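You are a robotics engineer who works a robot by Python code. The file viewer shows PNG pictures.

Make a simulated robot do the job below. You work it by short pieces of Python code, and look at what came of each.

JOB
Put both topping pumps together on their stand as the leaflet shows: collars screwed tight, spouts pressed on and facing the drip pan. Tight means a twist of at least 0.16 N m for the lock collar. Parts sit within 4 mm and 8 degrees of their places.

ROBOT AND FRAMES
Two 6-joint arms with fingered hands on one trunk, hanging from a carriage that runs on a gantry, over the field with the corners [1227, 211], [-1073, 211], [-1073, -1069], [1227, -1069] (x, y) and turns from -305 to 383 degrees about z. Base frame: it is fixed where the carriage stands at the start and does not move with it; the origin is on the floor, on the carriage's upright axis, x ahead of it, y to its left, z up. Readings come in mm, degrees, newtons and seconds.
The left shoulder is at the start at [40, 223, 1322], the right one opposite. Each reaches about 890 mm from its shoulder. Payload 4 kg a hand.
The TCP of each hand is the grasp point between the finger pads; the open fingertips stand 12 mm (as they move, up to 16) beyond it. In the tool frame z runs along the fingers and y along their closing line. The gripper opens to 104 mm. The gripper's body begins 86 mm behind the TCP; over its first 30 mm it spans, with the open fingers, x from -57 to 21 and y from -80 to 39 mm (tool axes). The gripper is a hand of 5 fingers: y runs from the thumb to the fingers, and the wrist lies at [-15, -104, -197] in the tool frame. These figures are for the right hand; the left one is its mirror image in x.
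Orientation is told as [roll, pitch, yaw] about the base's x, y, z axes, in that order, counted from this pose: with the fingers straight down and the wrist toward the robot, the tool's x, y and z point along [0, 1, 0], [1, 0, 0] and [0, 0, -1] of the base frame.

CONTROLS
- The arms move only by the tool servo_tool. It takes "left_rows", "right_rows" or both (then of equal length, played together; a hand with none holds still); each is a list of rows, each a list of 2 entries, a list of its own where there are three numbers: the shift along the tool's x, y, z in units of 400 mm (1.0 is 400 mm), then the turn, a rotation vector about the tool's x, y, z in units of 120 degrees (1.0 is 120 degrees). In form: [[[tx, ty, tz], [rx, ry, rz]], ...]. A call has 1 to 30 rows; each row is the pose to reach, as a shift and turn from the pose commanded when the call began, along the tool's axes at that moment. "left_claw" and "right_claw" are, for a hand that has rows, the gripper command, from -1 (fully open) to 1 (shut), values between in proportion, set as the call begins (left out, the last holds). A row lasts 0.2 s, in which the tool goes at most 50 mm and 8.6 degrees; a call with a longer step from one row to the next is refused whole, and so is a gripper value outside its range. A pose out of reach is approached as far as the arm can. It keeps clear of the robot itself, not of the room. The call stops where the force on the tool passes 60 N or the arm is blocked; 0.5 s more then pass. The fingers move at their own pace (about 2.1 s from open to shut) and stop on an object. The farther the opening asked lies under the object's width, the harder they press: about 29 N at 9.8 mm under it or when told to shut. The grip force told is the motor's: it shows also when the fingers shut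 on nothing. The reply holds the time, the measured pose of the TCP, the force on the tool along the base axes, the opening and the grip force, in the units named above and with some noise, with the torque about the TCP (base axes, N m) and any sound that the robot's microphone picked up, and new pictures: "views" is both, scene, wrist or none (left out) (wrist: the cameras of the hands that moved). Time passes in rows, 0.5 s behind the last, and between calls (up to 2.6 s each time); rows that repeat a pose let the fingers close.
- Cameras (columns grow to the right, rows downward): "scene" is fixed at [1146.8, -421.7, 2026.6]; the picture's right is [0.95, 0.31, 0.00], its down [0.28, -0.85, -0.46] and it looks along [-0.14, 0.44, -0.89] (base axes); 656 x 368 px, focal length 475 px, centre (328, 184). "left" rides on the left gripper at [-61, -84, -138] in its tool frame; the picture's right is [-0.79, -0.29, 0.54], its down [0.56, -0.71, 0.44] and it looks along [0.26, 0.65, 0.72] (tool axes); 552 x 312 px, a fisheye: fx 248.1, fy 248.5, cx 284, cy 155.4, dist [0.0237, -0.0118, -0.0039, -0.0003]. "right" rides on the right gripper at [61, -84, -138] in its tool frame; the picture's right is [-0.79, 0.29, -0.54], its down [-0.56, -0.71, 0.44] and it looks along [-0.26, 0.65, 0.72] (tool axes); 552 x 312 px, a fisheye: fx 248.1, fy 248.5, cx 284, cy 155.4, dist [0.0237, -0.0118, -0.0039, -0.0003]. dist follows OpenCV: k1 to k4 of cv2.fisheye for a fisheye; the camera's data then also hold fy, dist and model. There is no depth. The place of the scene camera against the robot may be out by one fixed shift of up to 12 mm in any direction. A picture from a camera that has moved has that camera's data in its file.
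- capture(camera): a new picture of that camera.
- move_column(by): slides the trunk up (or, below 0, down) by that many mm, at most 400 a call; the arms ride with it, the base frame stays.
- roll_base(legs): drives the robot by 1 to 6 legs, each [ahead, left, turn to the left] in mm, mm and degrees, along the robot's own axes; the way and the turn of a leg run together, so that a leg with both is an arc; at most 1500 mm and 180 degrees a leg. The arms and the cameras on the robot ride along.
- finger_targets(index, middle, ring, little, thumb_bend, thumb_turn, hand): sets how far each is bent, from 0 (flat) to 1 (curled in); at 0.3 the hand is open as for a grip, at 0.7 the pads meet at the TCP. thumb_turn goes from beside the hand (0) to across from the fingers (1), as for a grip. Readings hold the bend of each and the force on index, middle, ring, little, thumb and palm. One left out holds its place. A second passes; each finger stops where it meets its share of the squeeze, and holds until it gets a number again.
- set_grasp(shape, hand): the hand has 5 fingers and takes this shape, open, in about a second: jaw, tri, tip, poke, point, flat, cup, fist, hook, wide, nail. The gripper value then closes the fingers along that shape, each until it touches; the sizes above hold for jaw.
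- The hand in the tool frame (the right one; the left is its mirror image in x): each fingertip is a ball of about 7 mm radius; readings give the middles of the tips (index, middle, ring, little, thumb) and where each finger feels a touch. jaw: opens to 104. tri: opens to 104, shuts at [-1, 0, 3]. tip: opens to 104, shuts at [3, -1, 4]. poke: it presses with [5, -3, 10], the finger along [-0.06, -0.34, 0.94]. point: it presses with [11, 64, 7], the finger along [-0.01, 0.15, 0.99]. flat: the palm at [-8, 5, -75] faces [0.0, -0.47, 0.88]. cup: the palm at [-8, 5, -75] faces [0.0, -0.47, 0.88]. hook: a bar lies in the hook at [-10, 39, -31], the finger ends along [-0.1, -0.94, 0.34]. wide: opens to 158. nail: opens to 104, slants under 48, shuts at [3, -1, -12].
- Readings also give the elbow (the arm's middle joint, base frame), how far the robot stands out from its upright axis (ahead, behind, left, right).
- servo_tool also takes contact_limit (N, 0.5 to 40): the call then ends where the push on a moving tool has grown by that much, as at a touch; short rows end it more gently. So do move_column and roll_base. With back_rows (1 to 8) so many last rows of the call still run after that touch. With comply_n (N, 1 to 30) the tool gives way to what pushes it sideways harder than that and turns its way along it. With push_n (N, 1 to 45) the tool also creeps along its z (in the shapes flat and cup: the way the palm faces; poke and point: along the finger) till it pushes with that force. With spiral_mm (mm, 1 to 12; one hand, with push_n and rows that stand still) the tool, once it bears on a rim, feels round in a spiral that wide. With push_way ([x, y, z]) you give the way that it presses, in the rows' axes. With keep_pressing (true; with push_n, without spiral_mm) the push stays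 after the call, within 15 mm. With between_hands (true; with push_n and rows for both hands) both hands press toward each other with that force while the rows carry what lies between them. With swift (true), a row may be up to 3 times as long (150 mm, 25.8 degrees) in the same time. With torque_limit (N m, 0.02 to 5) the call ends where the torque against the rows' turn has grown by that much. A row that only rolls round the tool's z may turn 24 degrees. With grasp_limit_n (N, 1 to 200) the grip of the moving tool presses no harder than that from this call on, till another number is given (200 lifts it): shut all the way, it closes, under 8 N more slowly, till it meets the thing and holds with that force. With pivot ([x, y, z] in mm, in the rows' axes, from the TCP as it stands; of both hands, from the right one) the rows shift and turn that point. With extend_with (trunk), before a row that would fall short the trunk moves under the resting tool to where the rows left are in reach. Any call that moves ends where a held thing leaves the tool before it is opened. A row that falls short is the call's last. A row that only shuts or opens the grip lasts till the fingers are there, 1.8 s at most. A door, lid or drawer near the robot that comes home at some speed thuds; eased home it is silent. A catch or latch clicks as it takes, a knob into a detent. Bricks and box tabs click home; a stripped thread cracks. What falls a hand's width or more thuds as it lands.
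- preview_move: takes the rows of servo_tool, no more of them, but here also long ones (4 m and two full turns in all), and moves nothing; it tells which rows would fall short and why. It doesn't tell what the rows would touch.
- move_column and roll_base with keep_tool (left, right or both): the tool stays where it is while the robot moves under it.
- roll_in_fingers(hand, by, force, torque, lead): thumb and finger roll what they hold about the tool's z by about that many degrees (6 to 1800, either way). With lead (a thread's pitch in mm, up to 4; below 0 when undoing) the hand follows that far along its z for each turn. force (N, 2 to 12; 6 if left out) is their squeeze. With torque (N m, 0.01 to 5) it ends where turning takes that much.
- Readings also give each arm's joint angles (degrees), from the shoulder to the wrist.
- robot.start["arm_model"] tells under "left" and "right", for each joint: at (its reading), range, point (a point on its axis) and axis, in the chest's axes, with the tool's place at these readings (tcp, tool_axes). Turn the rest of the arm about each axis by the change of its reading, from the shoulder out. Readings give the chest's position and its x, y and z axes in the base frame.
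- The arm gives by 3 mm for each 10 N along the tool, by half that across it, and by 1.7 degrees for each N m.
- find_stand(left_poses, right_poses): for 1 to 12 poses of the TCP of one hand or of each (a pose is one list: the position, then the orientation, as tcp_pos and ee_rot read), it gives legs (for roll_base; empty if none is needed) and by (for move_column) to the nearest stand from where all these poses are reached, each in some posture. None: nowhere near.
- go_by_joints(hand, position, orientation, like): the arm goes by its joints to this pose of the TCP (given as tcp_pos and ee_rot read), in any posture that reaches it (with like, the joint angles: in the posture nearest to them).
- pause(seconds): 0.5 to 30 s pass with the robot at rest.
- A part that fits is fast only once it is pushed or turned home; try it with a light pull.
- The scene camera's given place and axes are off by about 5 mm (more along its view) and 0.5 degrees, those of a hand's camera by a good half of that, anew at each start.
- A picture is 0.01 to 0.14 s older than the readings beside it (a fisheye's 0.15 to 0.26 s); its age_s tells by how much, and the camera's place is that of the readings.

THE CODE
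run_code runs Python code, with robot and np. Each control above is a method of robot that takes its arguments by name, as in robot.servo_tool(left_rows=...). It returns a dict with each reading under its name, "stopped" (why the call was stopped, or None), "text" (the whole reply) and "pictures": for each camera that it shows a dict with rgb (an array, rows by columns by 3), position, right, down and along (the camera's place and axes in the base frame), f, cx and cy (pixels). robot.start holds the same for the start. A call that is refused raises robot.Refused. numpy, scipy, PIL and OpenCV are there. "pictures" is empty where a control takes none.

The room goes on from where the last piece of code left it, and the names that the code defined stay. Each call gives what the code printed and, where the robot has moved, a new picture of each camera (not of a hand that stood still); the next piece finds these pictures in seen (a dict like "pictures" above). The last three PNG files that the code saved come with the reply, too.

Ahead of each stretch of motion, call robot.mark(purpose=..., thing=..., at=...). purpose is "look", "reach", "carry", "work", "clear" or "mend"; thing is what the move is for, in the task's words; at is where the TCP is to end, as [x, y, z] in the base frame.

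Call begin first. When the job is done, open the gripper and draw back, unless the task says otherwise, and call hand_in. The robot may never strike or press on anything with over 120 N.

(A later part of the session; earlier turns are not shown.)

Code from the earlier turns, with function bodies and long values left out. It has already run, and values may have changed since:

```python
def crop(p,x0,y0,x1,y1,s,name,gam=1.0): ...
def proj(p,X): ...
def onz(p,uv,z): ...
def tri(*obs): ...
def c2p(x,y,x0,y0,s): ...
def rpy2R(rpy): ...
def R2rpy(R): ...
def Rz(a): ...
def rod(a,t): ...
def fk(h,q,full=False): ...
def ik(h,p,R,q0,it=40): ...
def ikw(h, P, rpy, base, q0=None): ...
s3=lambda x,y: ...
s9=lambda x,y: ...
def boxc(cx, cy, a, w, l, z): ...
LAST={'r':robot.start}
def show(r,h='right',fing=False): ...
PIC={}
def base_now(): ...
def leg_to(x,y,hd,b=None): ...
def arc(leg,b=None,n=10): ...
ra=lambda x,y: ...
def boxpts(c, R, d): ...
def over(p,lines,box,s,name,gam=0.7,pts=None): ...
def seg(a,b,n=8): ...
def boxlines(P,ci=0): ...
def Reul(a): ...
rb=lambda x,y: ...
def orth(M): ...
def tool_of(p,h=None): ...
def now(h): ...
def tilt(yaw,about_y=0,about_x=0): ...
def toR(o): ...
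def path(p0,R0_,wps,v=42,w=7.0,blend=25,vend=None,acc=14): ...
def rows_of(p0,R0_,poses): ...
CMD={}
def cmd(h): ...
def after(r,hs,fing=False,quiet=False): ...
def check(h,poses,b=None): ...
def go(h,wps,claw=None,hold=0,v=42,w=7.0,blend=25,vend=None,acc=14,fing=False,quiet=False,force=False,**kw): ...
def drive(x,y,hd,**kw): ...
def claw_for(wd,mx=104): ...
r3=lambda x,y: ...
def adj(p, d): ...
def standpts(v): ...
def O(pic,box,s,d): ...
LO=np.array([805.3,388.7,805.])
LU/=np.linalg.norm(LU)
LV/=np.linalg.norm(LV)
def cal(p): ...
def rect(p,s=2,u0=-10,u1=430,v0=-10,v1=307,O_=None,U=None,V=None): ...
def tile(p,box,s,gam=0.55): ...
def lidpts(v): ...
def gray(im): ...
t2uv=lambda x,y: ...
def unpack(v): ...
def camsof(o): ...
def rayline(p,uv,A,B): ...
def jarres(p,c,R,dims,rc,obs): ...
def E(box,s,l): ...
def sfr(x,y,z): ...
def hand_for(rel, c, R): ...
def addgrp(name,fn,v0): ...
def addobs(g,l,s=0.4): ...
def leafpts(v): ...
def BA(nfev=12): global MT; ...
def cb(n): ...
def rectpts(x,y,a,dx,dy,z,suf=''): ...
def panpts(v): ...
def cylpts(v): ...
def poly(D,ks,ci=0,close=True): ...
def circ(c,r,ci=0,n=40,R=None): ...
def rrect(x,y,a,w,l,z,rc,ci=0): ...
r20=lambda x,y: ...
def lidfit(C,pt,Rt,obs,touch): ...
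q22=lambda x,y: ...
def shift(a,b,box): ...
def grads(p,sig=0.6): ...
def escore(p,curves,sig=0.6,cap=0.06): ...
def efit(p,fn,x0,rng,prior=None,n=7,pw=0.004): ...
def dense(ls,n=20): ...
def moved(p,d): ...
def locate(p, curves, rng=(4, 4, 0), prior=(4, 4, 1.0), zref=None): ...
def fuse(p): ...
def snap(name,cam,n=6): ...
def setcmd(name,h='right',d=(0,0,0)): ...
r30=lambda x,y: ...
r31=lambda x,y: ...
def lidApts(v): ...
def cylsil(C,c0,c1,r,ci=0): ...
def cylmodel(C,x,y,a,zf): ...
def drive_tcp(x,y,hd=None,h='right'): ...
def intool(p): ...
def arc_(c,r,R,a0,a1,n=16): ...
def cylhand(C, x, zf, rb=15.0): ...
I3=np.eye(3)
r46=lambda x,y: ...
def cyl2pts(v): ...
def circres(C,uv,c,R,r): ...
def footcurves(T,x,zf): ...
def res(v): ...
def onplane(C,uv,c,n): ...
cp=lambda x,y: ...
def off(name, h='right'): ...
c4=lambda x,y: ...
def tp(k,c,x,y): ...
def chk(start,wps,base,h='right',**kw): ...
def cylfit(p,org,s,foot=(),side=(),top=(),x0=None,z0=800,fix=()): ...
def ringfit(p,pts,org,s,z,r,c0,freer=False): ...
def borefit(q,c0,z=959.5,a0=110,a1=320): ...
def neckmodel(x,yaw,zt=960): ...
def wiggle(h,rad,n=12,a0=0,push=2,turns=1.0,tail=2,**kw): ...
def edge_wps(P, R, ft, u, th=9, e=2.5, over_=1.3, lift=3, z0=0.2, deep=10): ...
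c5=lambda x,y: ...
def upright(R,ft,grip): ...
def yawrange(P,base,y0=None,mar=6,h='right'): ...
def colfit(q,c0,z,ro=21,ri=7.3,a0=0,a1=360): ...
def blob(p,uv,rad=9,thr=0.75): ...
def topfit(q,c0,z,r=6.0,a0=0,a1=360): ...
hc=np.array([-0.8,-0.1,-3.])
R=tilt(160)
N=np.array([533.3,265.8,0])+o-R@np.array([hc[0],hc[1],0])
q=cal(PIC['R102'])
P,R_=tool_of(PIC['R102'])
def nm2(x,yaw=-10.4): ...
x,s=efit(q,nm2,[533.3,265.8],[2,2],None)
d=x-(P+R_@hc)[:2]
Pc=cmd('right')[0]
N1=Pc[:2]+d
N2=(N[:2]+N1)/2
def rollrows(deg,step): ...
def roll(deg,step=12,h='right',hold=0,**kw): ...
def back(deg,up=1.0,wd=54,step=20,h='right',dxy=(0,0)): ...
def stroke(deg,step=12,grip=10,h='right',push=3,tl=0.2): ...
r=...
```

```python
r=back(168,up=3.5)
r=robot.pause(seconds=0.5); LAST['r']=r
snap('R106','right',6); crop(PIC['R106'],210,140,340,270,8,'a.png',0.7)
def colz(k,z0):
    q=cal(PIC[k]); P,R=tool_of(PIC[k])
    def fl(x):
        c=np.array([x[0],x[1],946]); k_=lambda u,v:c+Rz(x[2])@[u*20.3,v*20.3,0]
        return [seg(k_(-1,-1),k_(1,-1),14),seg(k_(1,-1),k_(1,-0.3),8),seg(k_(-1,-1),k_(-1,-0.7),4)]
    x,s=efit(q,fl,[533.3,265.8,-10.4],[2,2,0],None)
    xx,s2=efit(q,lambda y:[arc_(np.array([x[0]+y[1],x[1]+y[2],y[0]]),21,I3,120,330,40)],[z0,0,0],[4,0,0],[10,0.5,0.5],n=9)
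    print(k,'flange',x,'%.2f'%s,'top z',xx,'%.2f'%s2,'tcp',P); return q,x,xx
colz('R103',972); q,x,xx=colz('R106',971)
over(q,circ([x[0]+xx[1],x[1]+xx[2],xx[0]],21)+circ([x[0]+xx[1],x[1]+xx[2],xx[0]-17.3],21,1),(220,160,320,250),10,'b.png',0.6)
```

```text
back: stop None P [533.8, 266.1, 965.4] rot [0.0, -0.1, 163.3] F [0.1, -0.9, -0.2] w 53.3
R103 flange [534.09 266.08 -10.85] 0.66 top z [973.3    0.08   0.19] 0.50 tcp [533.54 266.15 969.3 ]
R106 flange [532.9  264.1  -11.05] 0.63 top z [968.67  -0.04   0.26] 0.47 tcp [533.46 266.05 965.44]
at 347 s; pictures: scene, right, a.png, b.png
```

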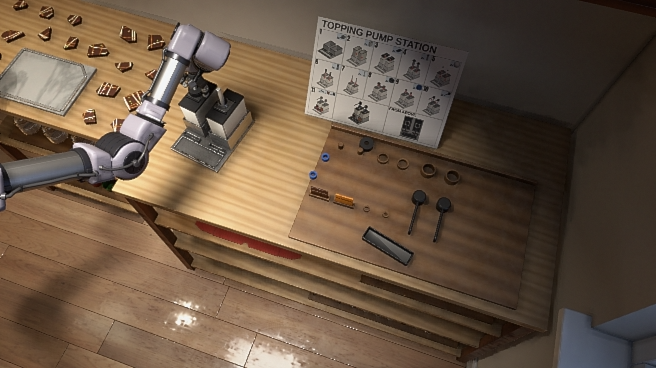

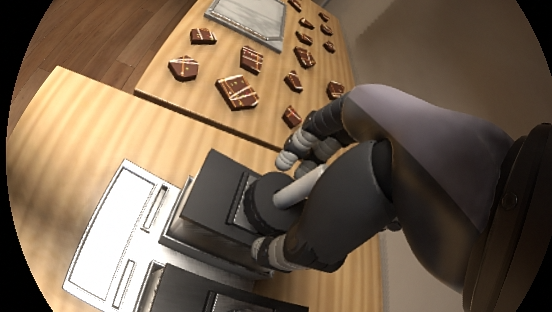

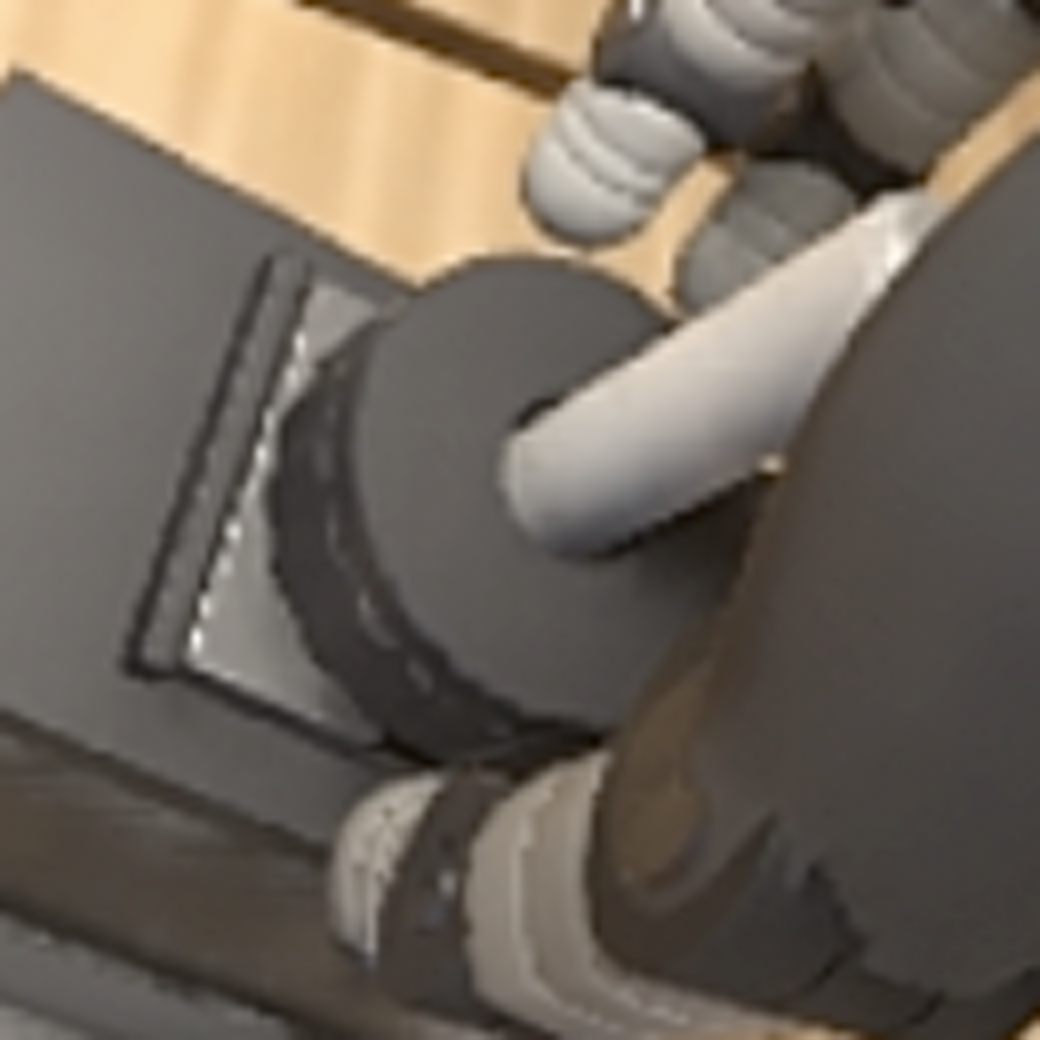

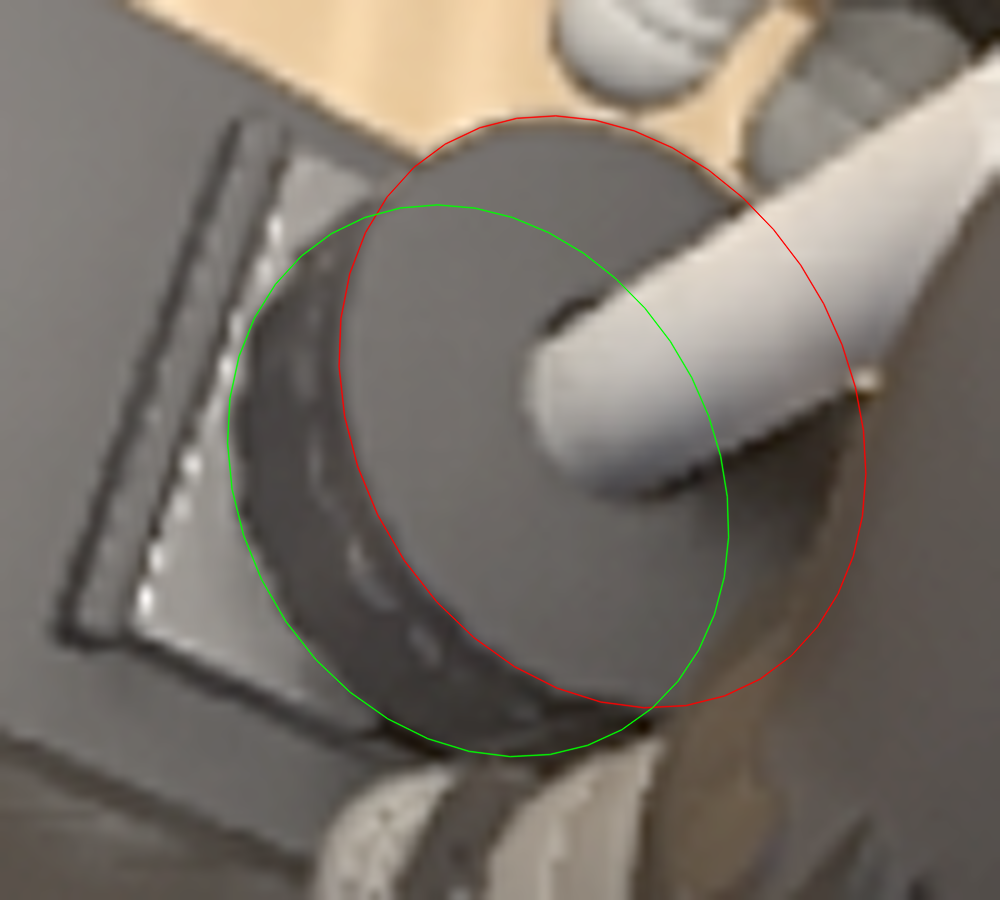

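```python
r=stroke(168,step=9)
for i in range(2):
    if r['stopped']: break
    r=back(168,up=1.6); r=stroke(168,step=9)
print(r['stopped'])
snap('R107','right',4); crop(PIC['R107'],190,120,350,280,6,'a.png',0.55)
```

```text
grip: w 33.7 g 7.1 F [1.3, 0.6, 0.0] touch ['right_touch: [[6.9, 19.1, 3.9], [-8.5, 17.2, 3.6], -, -, [0.0, -22.8, 3.4]]']
t=352.9 stop  P [533.84 266.62 963.44] rot [0.2, -0.3, -5.2] F [-1.3, -0.8, 3.4] T [-0.03, -0.02, 0.06] w 32.6 g 10.4 []
  back: stop None P [532.8, 267.7, 964.2] rot [-0.3, 0.1, 163.1] F [0.5, 0.1, 0.2] w 54.2
  grip: w 34.9 g 10.6 F [0.3, 0.2, -0.4] touch ['right_touch: [[6.0, 19.3, 4.3], [-9.1, 19.5, 4.2], -, -, [-1.8, -20.4, 3.3]]']
t=361.9 stop  P [533.88 266.98 960.96] rot [0.3, -0.1, -5.3] F [0.9, 0.7, 3.9] T [0.02, -0.02, 0.01] w 34.5 g 10.3 []
  back: stop None P [533.7, 267.2, 960.9] rot [0.2, -0.2, 163.0] F [-0.6, -0.8, 0.2] w 54.1
  grip: w 34.1 g 7.0 F [-0.4, -0.2, 0.1] touch ['right_touch: [[6.9, 18.7, 4.1], [-7.5, 17.7, 4.0], -, -, [0.1, -22.2, 3.2]]']
t=369.2 stop stopped in row 11 (right hand): the torque grew by the amount asked; the commanded pose is P [534.12 266.4  959.91] rot [0.3, 0.0, 80.4] F [2.4, -0.4, 1.7] T [-0.04, -0.01, 0.2] w 33.0 g 9.9 []
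stopped in row 11 (right hand): the torque grew by the amount asked; the commanded pose is now the measured one
at 369 s; pictures: scene, right, a.png
```

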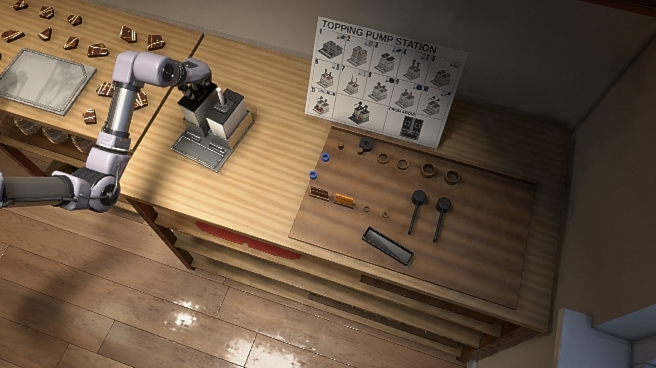

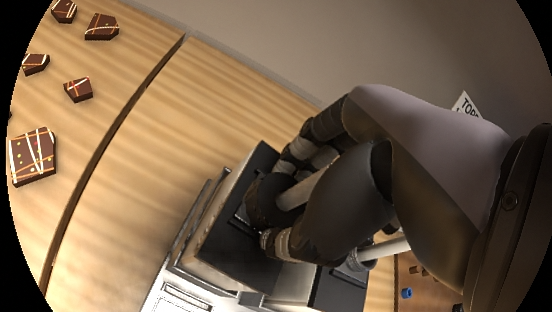

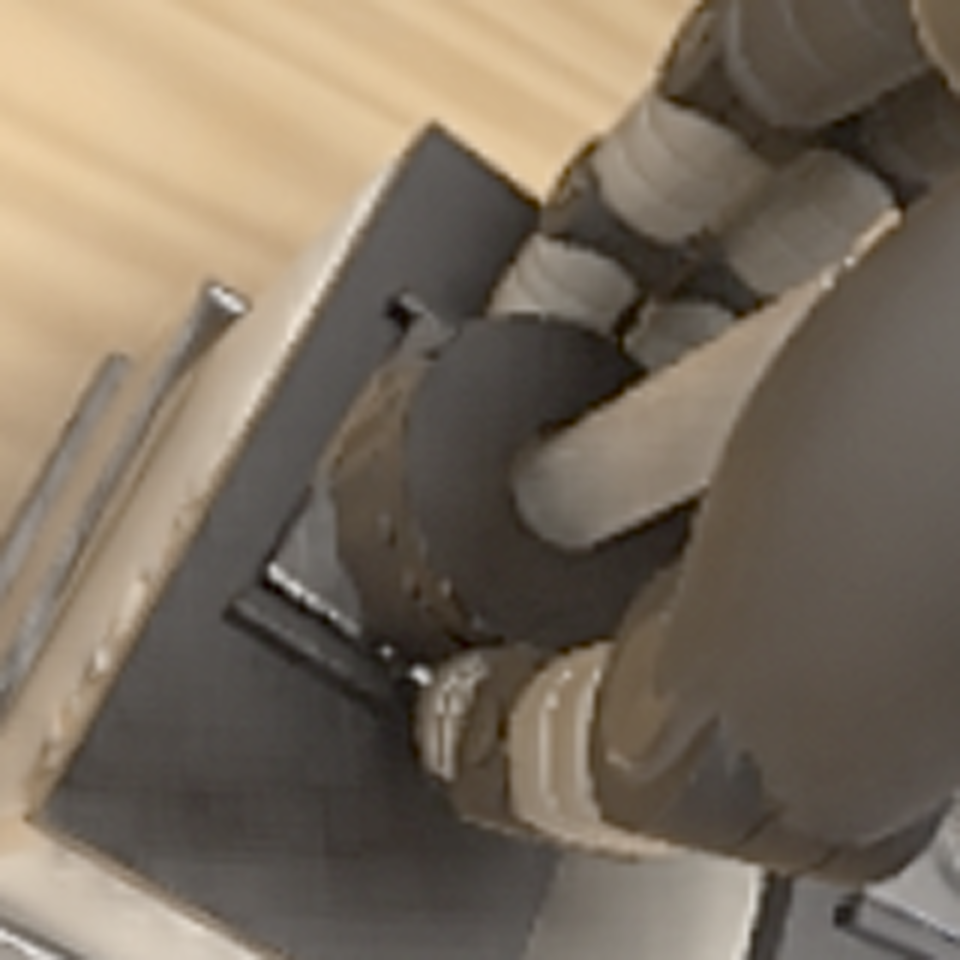

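```python
r=roll(12,1.5,torque_limit=0.07)
r=robot.servo_tool(right_rows=[[[0,0,0],[0,0,0]]]*2); show(r,fing=True)
snap('R108','right',4); crop(PIC['R108'],190,120,350,280,6,'a.png',0.55)
```

```text
t=370.3 stop stopped in row 4 (right hand): the torque grew by the amount asked; the commanded pose is  P [533.12 266.12 960.67] rot [0.3, 0.0, 79.4] F [0.9, -0.2, -0.3] T [0.0, 0.01, 0.23] w 33.0 g 10.0 []
t=370.7 stop=None base=[194.6, -327.6, 90.3] chest z=1322
 right p=[534.0, 266.4, 960.5] rot=[0.3, 0.0, 79.4] F=[0.5, 0.1, 0.3] T=[0.0, 0.02, 0.25] w=33.0 g=10.3 q=[24.4, 8.9, 0.0, 95.2, 2.4, -83.1, 10.6]
  tips=[[8.0, 23.9, 4.7], [-9.7, 21.6, 3.6], [-26.5, -4.5, -65.7], [-42.7, -6.6, -70.9], [-0.1, -27.7, 3.1]] ff=[6.6, 3.4, 0.1, 0.0, 10.5, 0.0] bend=[0.57, 0.59, 1.0, 1.0, 0.57, 1.0]
  >> left_mean force: [0.17, -0.33, 0.05] | right_mean force: [1.09, 0.33, 0.28] | right_touch: [[6.7, 19.0, 4.0], [-8.3, 17.4, 4.2], -, -, [0.7, -21.8, 3.2]] | right joints allow a turn about the tool's z of: [130.0, -120.0]
at 371 s; pictures: scene, a.png
```

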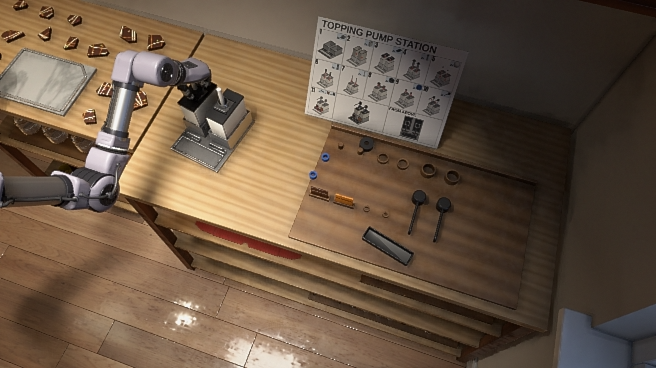

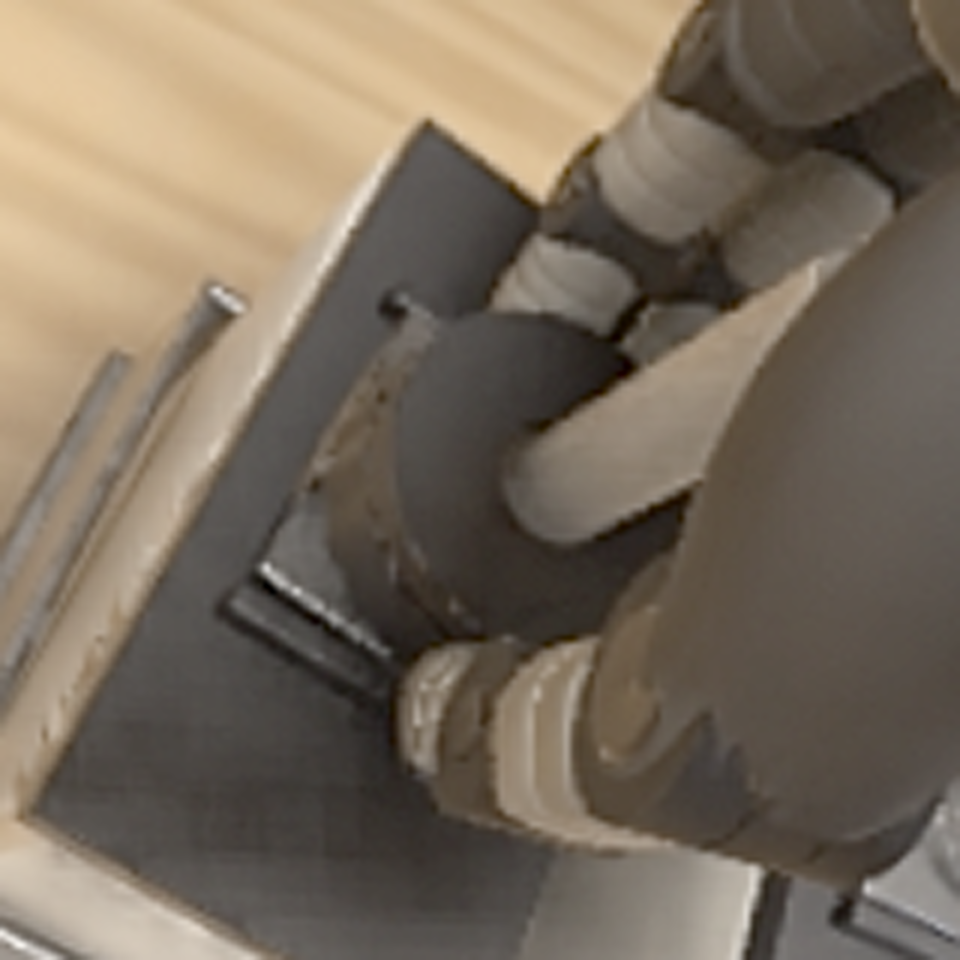

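```python
P,R=tool_of(PIC['R108']); CMD['right']=(P.copy(),R.copy())
robot.mark(purpose='clear',thing='lock collar',at=[570,262,1050])
r=go('right',[],claw=claw_for(54),hold=2,quiet=True)
r=go('right',[(P+[0,0,70],[0,0,72]),((575,258,1052),55)],v=32,hold=1,quiet=True)
snap('R109','right',5); crop(PIC['R109'],110,100,330,312,5,'a.png',0.7)
robot.mark(purpose='reach',thing='lock collar',at=[1023,330,826])
r=drive_tcp(1015,305,90)
r=go('right',[((1022,328,885),2)],hold=2,fing=True)
snap('R110','right',6); crop(PIC['R110'],170,140,330,290,6,'b.png',0.55)
```

```text
t=377.1 stop=None base=[620.8, -278.9, 90.5] chest z=1323
 right p=[1002.3, 309.8, 1051.3] rot=[0.0, 0.2, 54.8] F=[0.7, -0.4, 0.1] T=[-0.03, 0.01, -0.04] w=54.3 g=0.0 q=[33.1, 9.3, 0.0, 97.5, -11.2, -99.1, 27.8]
t=380.3 stop=None base=[621.3, -278.9, 90.5] chest z=1323
 right p=[1020.9, 327.9, 884.0] rot=[-0.1, 0.0, 2.0] F=[0.3, 0.2, -0.3] T=[-0.03, 0.0, -0.02] w=54.3 g=0.1 q=[38.6, 2.5, 0.0, 51.8, -34.9, -88.5, 87.1]
  tips=[[9.8, 33.9, 4.4], [-9.7, 33.7, 4.3], [-25.7, -6.6, -55.9], [-42.2, -10.1, -61.9], [0.1, -34.6, 2.7]] ff=[0.0, 0.0, 0.0, 0.1, 0.0, 0.1] bend=[0.49, 0.49, 0.95, 0.96, 0.49, 1.0]
  >> left_mean force: [0.19, 0.03, 0.08] | right_mean force: [-0.23, -0.12, 0.15] | right joints allow a turn about the tool's z of: [30.0, -160.0]
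  now right [1019.8   327.69  882.93] [-0.14  0.02  2.04] cmd [1022.  328.  885.]
at 380 s; pictures: scene, right, left, a.png, b.png
```

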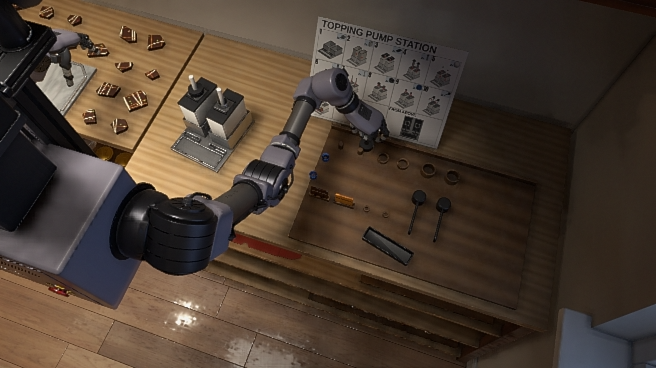

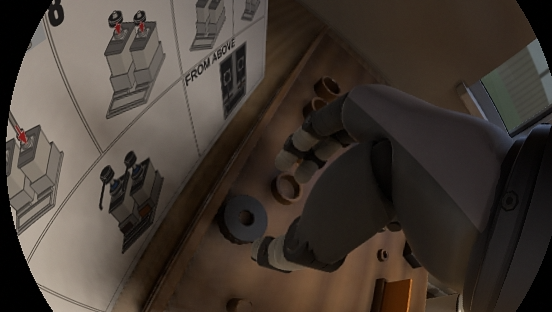

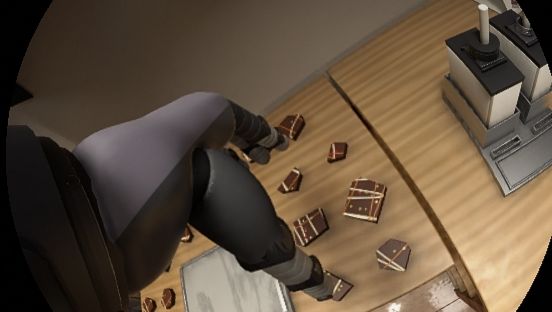

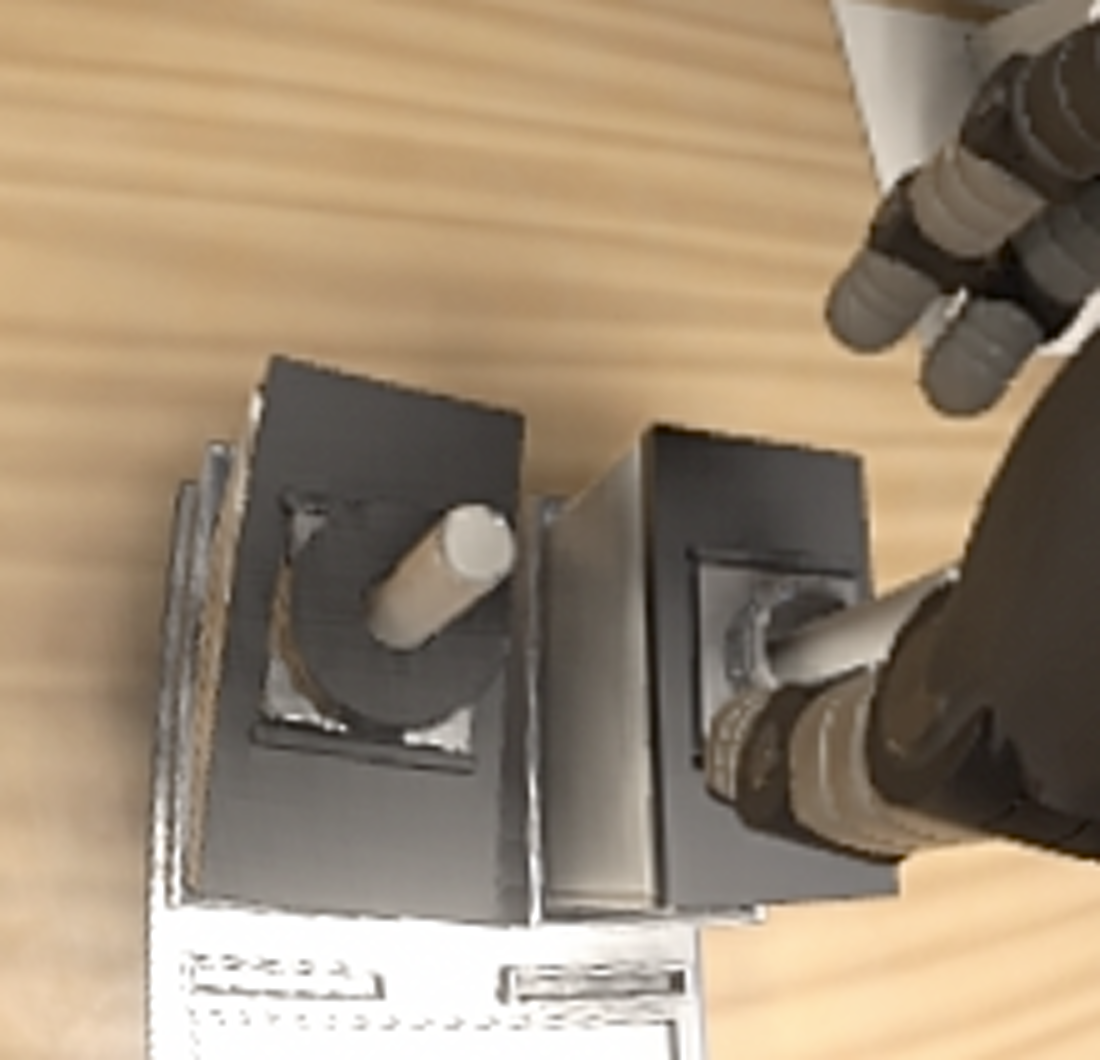

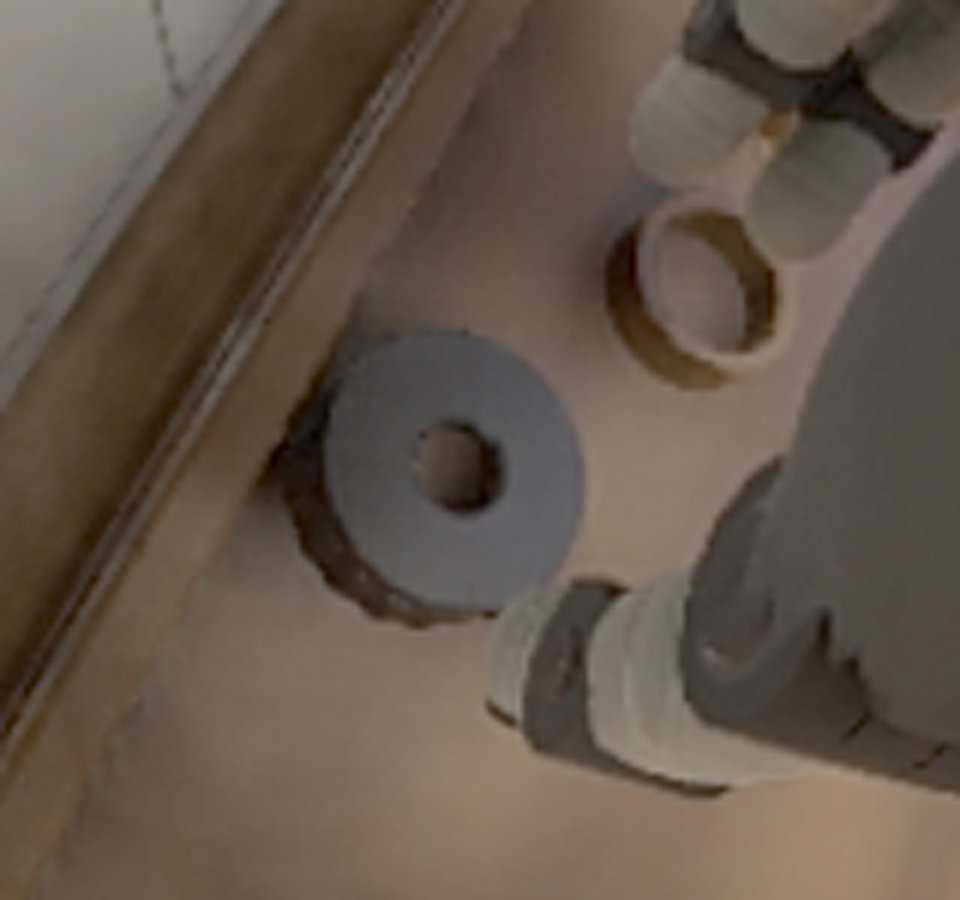

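```python
q=cal(PIC['R110']); c,s=colfit(q,[1023.3,330],829.5); print(c,s)
n=np.cross(LU,LV); print('cam to leaflet now/at grip',(q['position']-LO)@n,(q['position']-[0,0,57]-LO)@n)
print('rail',onz(q,c2p(270,320,170,140,6),830),onz(q,c2p(200,590,170,140,6),812))
R=tilt(0); o=off('R110'); Pg=np.array([c[0],c[1],822.3])+o-R@np.array([-0.8,0.0,3.7]); print(Pg,o)
robot.mark(purpose='reach',thing='lock collar',at=list(Pg))
r=go('right',[(Pg+[0,0,28],R),(Pg+[0,0,18],R)],v=25,vend=5,quiet=True)
r=go('right',[(Pg,R)],v=5,acc=5,contact_limit=3,quiet=True); print(r['stopped'])
if not r['stopped']:
    r=go('right',[],claw=1,hold=4,grasp_limit_n=10,fing=True)
snap('R111','right',4); crop(PIC['R111'],220,140,340,260,8,'a.png',0.55)
```

```text
[1022.4   329.84  829.5 ] 0.40260149085206615
cam to leaflet now/at grip 113.37954788796797 84.5625218016999
rail [1024.67  364.06  830.  ] [991.29 351.18 812.  ]
[1024.05  330.85  827.54] [1.65 0.2  1.54]
None
t=384.9 stop=None base=[621.3, -278.9, 90.5] chest z=1323
 right p=[1023.0, 330.8, 826.0] rot=[-0.2, 0.2, 0.1] F=[-0.1, 0.3, 0.5] T=[-0.01, -0.02, -0.04] w=34.5 g=10.1 q=[41.8, 2.6, 0.0, 35.2, -35.8, -78.7, 96.2]
  tips=[[8.0, 22.7, 4.0], [-9.9, 23.6, 3.9], [-26.5, -5.3, -65.6], [-41.6, -7.8, -68.6], [0.3, -27.2, 2.8]] ff=[5.0, 5.0, 0.0, 0.0, 9.8, 0.1] bend=[0.58, 0.57, 1.0, 1.0, 0.56, 1.0]
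  >> left_mean force: [-0.17, 0.06, -0.17] | right_mean force: [-0.07, 0.06, -0.06] | right_touch: [[6.1, 18.8, 3.9], [-8.9, 18.7, 3.6], -, -, [-1.3, -22.2, 2.8]] | right joints allow a turn about the tool's z of: [10.0, -140.0]
  now right [1022.99  331.33  826.8 ] [-0.12  0.02  0.22] cmd [1024.05  330.85  827.54]
at 385 s; pictures: scene, right, a.png
```

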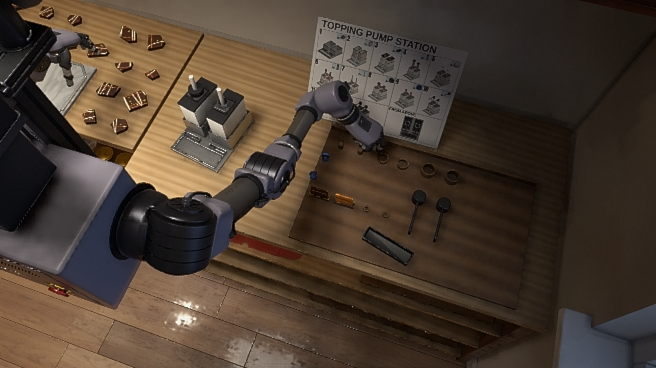

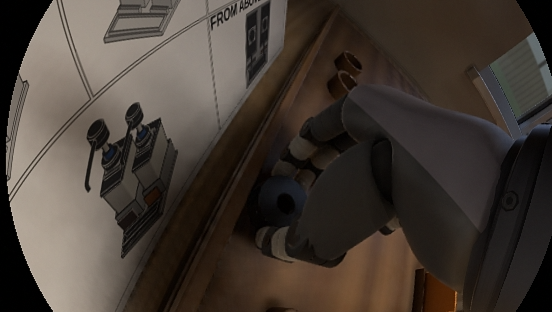

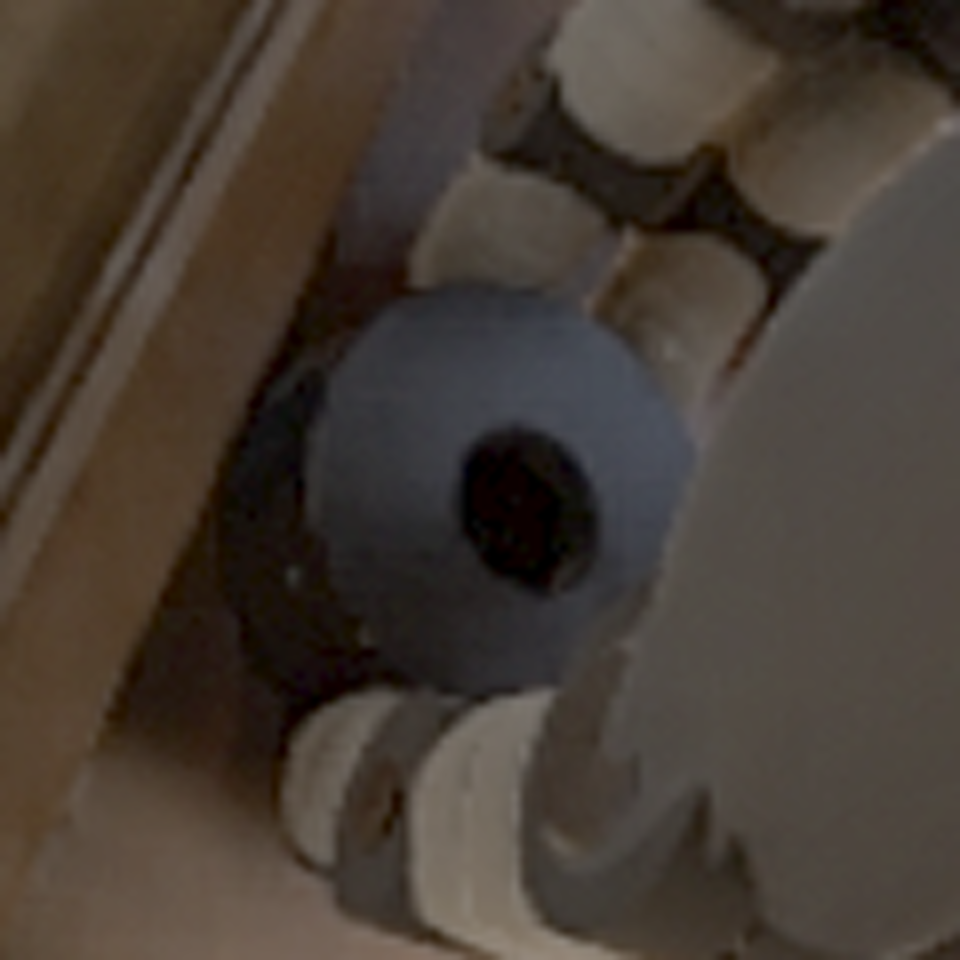

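```python
P=cmd('right')[0]
robot.mark(purpose='carry',thing='lock collar',at=[621,252,970])
r=go('right',[(P+[0,0,35],None),(P+[-2,-10,110],40),(P+[-8,-22,200],115),(P+[-12,-25,228],158)],acc=10,w=8,quiet=True); print(r['stopped'],r['right_gripper_width'])
r=drive_tcp(668,250,90)
r=go('right',[((649,259,1048),162)],hold=2,fing=True,vend=5)
snap('R112','right',6); crop(PIC['R112'],190,120,340,270,6,'a.png',0.7)
crop(PIC['R111'],70,90,200,270,6,'b.png',0.5)
```

```text
None 33.7
t=392.8 stop=None base=[277.4, -328.8, 90.1] chest z=1323
 right p=[672.1, 248.3, 1054.2] rot=[0.0, 0.1, 157.2] F=[-0.6, -0.2, 0.4] T=[-0.01, -0.03, -0.04] w=33.7 g=10.1 q=[45.0, 30.0, 0.0, 77.7, 62.9, -108.5, -57.4]
  >> right_touch: [[5.8, 17.4, 3.8], [-9.5, 18.6, 3.9], -, -, [-1.3, -22.5, 3.4]]
t=394.6 stop=None base=[274.0, -330.1, 89.5] chest z=1323
 right p=[650.6, 258.8, 1048.2] rot=[0.0, 0.0, 161.8] F=[0.0, 0.0, -0.3] T=[0.03, 0.04, 0.02] w=33.7 g=10.4 q=[47.3, 26.2, 0.0, 74.2, 60.0, -110.2, -62.0]
  tips=[[8.0, 22.7, 4.0], [-9.5, 22.2, 4.6], [-27.1, -3.5, -65.7], [-42.7, -7.4, -70.6], [0.3, -27.2, 2.8]] ff=[5.0, 5.3, 0.1, 0.0, 9.9, 0.0] bend=[0.58, 0.57, 1.0, 1.0, 0.57, 1.0]
  >> left_mean force: [0.17, 0.03, -0.32] | right_mean force: [-0.01, -0.19, -0.24] | right_touch: [[5.6, 17.1, 3.7], [-8.6, 18.5, 3.8], -, -, [-0.9, -21.5, 2.7]] | right joints allow a turn about the tool's z of: [170.0, -10.0]
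  now right [ 651.83  257.69 1047.78] [  0.06   0.03 161.81] cmd [ 649.  259. 1048.]
at 395 s; pictures: scene, right, left, a.png, b.png
```

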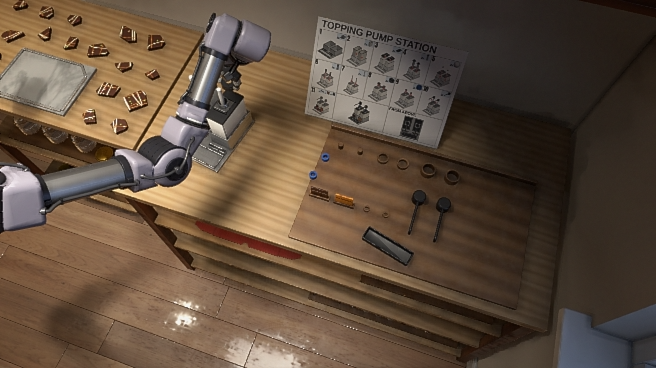

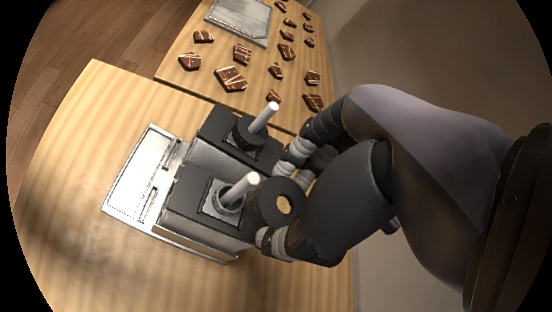

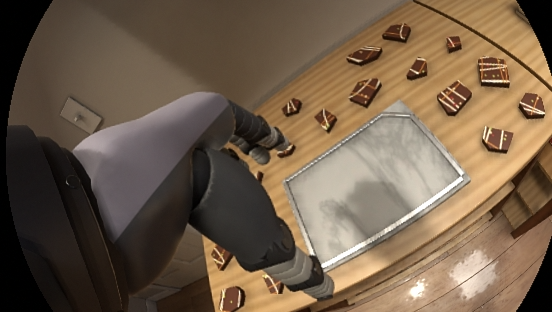

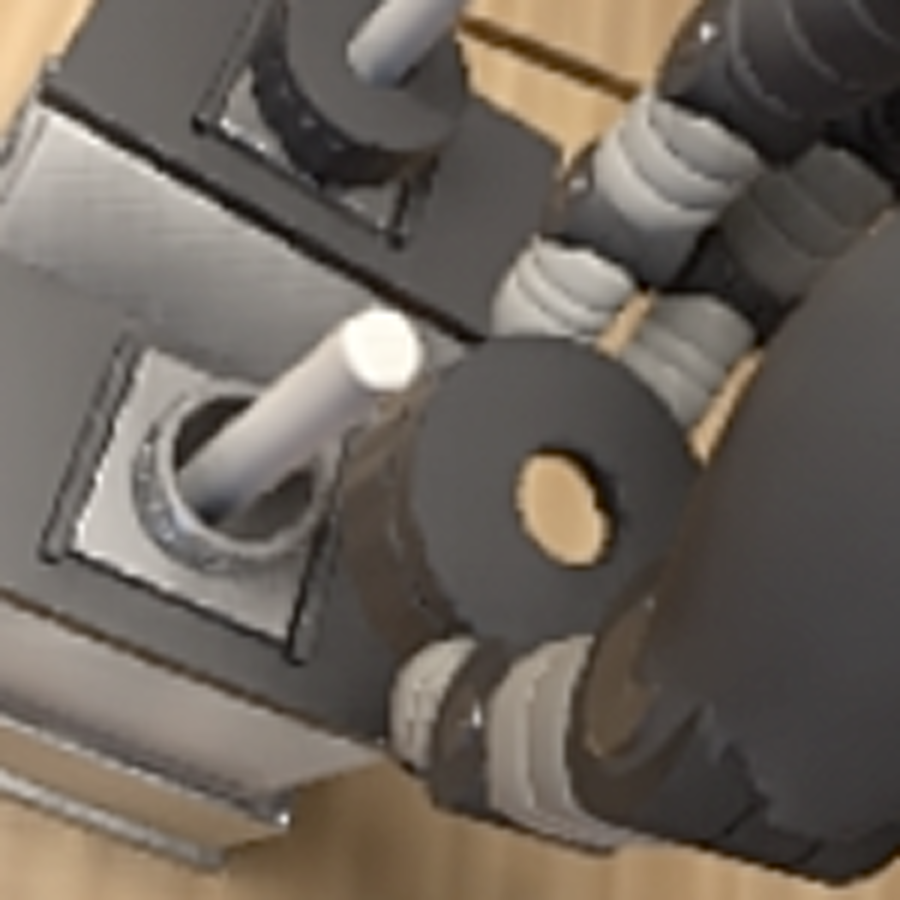

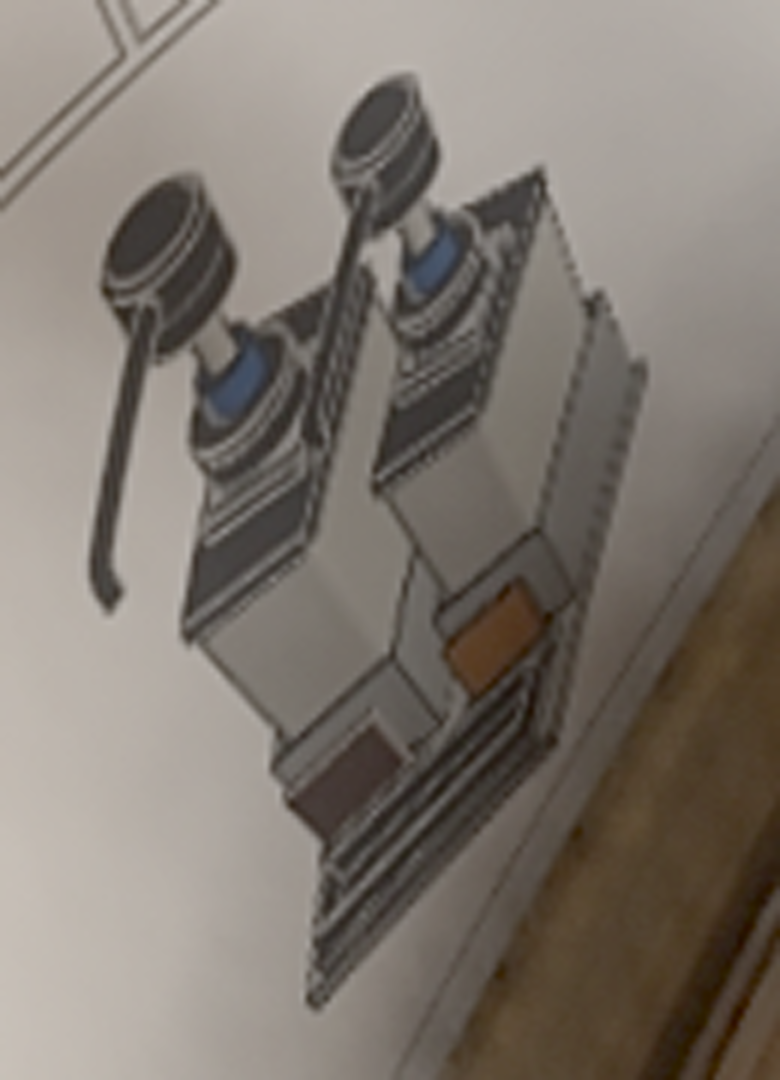

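```python
q=cal(PIC['R112']); P,R_=tool_of(PIC['R112'])
c0=onz(q,c2p(383,350,190,120,6),1016); c,s=topfit(q,c0,1016); print(c0,c,s)
q2=cal(PIC['R98']); c2,s=topfit(q2,onz(q2,c2p(540,384,130,90,5),1016),1016); print(c2,tri((q,proj(q,c[None])[0]),(q2,proj(q2,c2[None])[0])))
Ct=intool(PIC['R112']); hc,s=colfit(Ct,[-1.5,-1],-3.2,a0=-60,a1=150); print('hole',hc,s)
x,s=efit(q,lambda x:[circ([x[0],x[1],960],12.6)[0][0][20:],arc_(np.array([x[0],x[1],946]),15.3,I3,230,360,20)],[622,252],[2,2],None); print('neck',x,s)
assert np.linalg.norm(x-c[:2])<6
R=tilt(162); o=off('R112'); hv=R@np.array([hc[0],hc[1],0]); T=np.array([c[0],c[1],0])+o-hv; N=np.array([x[0],x[1],0])+o-hv
robot.mark(purpose='carry',thing='lock collar',at=list(N+[0,0,970]))
r=go('right',[(T+[0,0,1042],R),(T+[0,0,1026],R)],v=14,acc=8,vend=5,blend=4,quiet=True)
r=go('right',[(T+[0,0,1004],R)],v=3.5,acc=3.5,vend=3.5,contact_limit=1.5,fing=True)
snap('R113','right',4); crop(PIC['R113'],220,140,340,260,8,'a.png',0.7)
```

```text
[ 621.43  250.35 1016.  ] [ 621.04  250.18 1016.  ] 0.7218745387184304
[ 620.31  250.47 1016.  ] (array([ 620.25,  250.93, 1014.89]), [0.25124947718162616, 0.2512494771816251])
hole [-1.68 -0.95 -3.2 ] 0.4808540732299234
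neck [620.34 251.01] 0.6707425651106983
t=397.7 stop=None base=[274.0, -330.1, 89.5] chest z=1323
 right p=[620.4, 248.8, 1004.0] rot=[0.0, 0.0, 161.8] F=[0.3, 0.1, -1.0] T=[0.02, -0.03, 0.0] w=33.4 g=10.5 q=[40.7, 23.4, 0.0, 79.2, 58.2, -106.8, -61.1]
  tips=[[8.0, 22.7, 4.0], [-10.2, 23.4, 3.5], [-27.1, -3.5, -65.7], [-42.7, -7.4, -70.6], [0.3, -27.2, 2.8]] ff=[4.3, 5.3, 0.0, 0.0, 9.3, 0.1] bend=[0.57, 0.57, 1.0, 1.0, 0.57, 1.0]
  >> right_touch: [[5.8, 19.2, 3.8], [-9.3, 19.3, 3.5], -, -, [-1.3, -22.0, 3.3]] | right joints allow a turn about the tool's z of: [180.0, -10.0]
  now right [ 621.79  248.56 1003.71] [  0.03   0.1  161.76] cmd [ 617.4   249.63 1004.01]
at 398 s; pictures: scene, right, a.png
```

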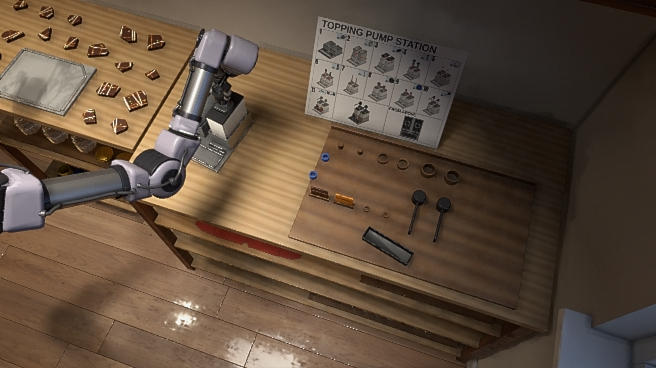

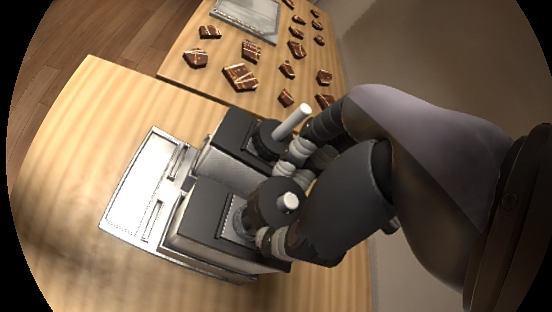

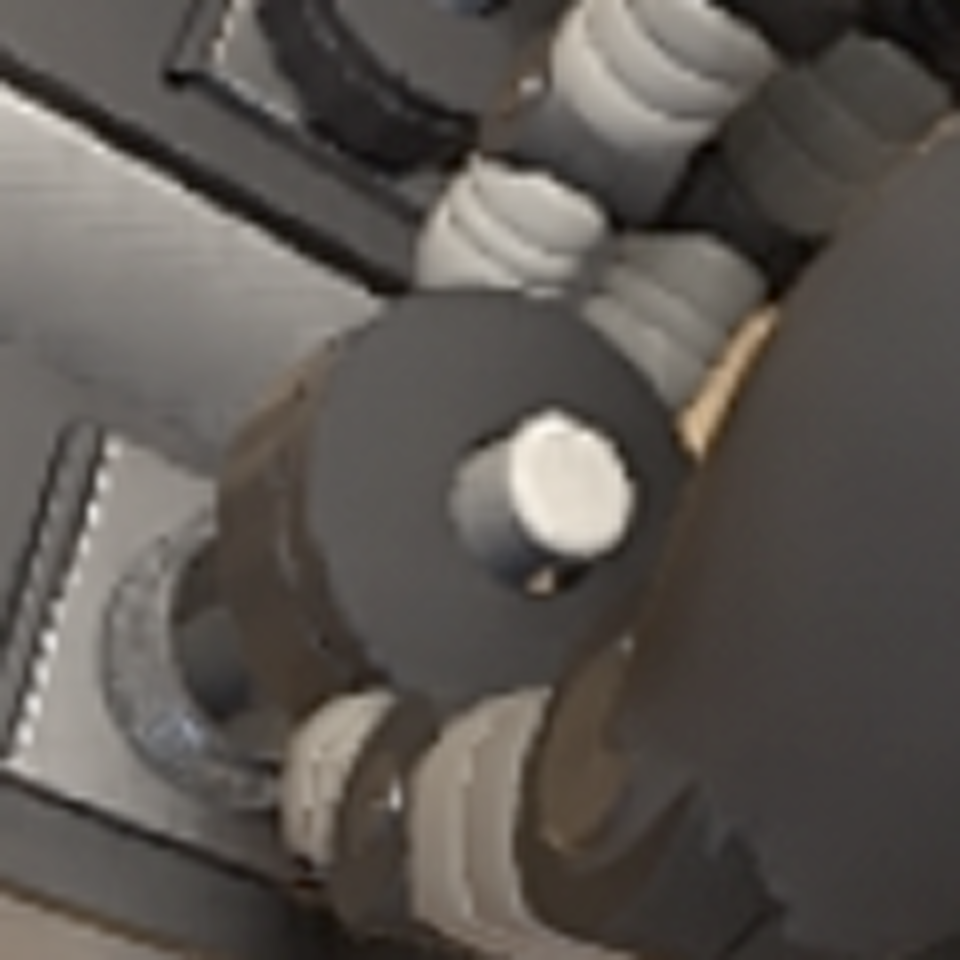

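```python
q=cal(PIC['R113']); P,R_=tool_of(PIC['R113'])
x2,s=efit(q,nm2,[620.5,251],[2,2],None); print(x2,s,P+R_@hc)
d=x2-(P+R_@hc)[:2]; Pc=cmd('right')[0]; N1=Pc[:2]+d; N2=(N[:2]+2*N1)/3; print(N[:2],N1)
r=go('right',[((N2[0],N2[1],988),R),((N2[0],N2[1],960),R)],v=4,acc=4,vend=3,contact_limit=3,fing=True)
snap('R114','right',4); z=tool_of(PIC['R114'])[0][2]; print(z); crop(PIC['R114'],210,140,340,270,7,'a.png',0.7)
if z<971.5:
    robot.mark(purpose='work',thing='lock collar',at=[621,251,961])
    try: r=roll(166,12,push_n=3,torque_limit=0.2,pivot=[float(hc[0]),float(hc[1]),0.])
    except robot.Refused as e:
        print(e); r=roll(166,8.5,push_n=3,torque_limit=0.2,pivot=[float(hc[0]),float(hc[1]),0.])
```

```text
[622.01 250.83] 0.6034993055303173 [ 622.52  249.98 1007.06]
[616.69 250.46] [616.88 250.48]
t=400.4 stop=stopped in row 11 (right hand): the force on the tool changed by as much as was asked; the commanded pose now lies on the row's line, as far along as the tool got base=[274.0, -330.1, 89.5] chest z=1322
 right p=[618.2, 250.9, 970.3] rot=[0.0, 0.0, 161.8] F=[-0.3, -0.5, 0.7] T=[0.0, 0.03, 0.01] w=33.8 g=9.9 q=[39.0, 22.2, 0.0, 75.7, 56.2, -103.4, -64.9]
  tips=[[8.0, 22.7, 4.0], [-10.2, 23.4, 3.5], [-27.1, -3.5, -65.7], [-42.7, -7.4, -70.6], [0.3, -27.2, 2.8]] ff=[4.7, 5.5, 0.0, 0.0, 9.9, 0.1] bend=[0.57, 0.57, 1.0, 1.0, 0.57, 1.0]
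  >> right_touch: [[6.3, 18.7, 4.0], [-9.1, 19.1, 3.8], -, -, [-1.4, -22.3, 2.5]] | right joints allow a turn about the tool's z of: [190.0, -20.0] | stopped in row 11 (right hand): the force on the tool changed by as much as was asked; the commanded pose now lies on the row's line, as far along as the tool got
  now right [619.5  249.86 970.56] [ -0.01  -0.03 161.77] cmd None
970.4295561661878
t=403.9 stop  P [621.75 253.54 968.35] rot [0.2, -0.3, -3.9] F [-0.5, 0.1, 3.4] T [-0.01, 0.02, 0.01] w 33.8 g 10.3 []
at 404 s; pictures: scene, right, a.png
```

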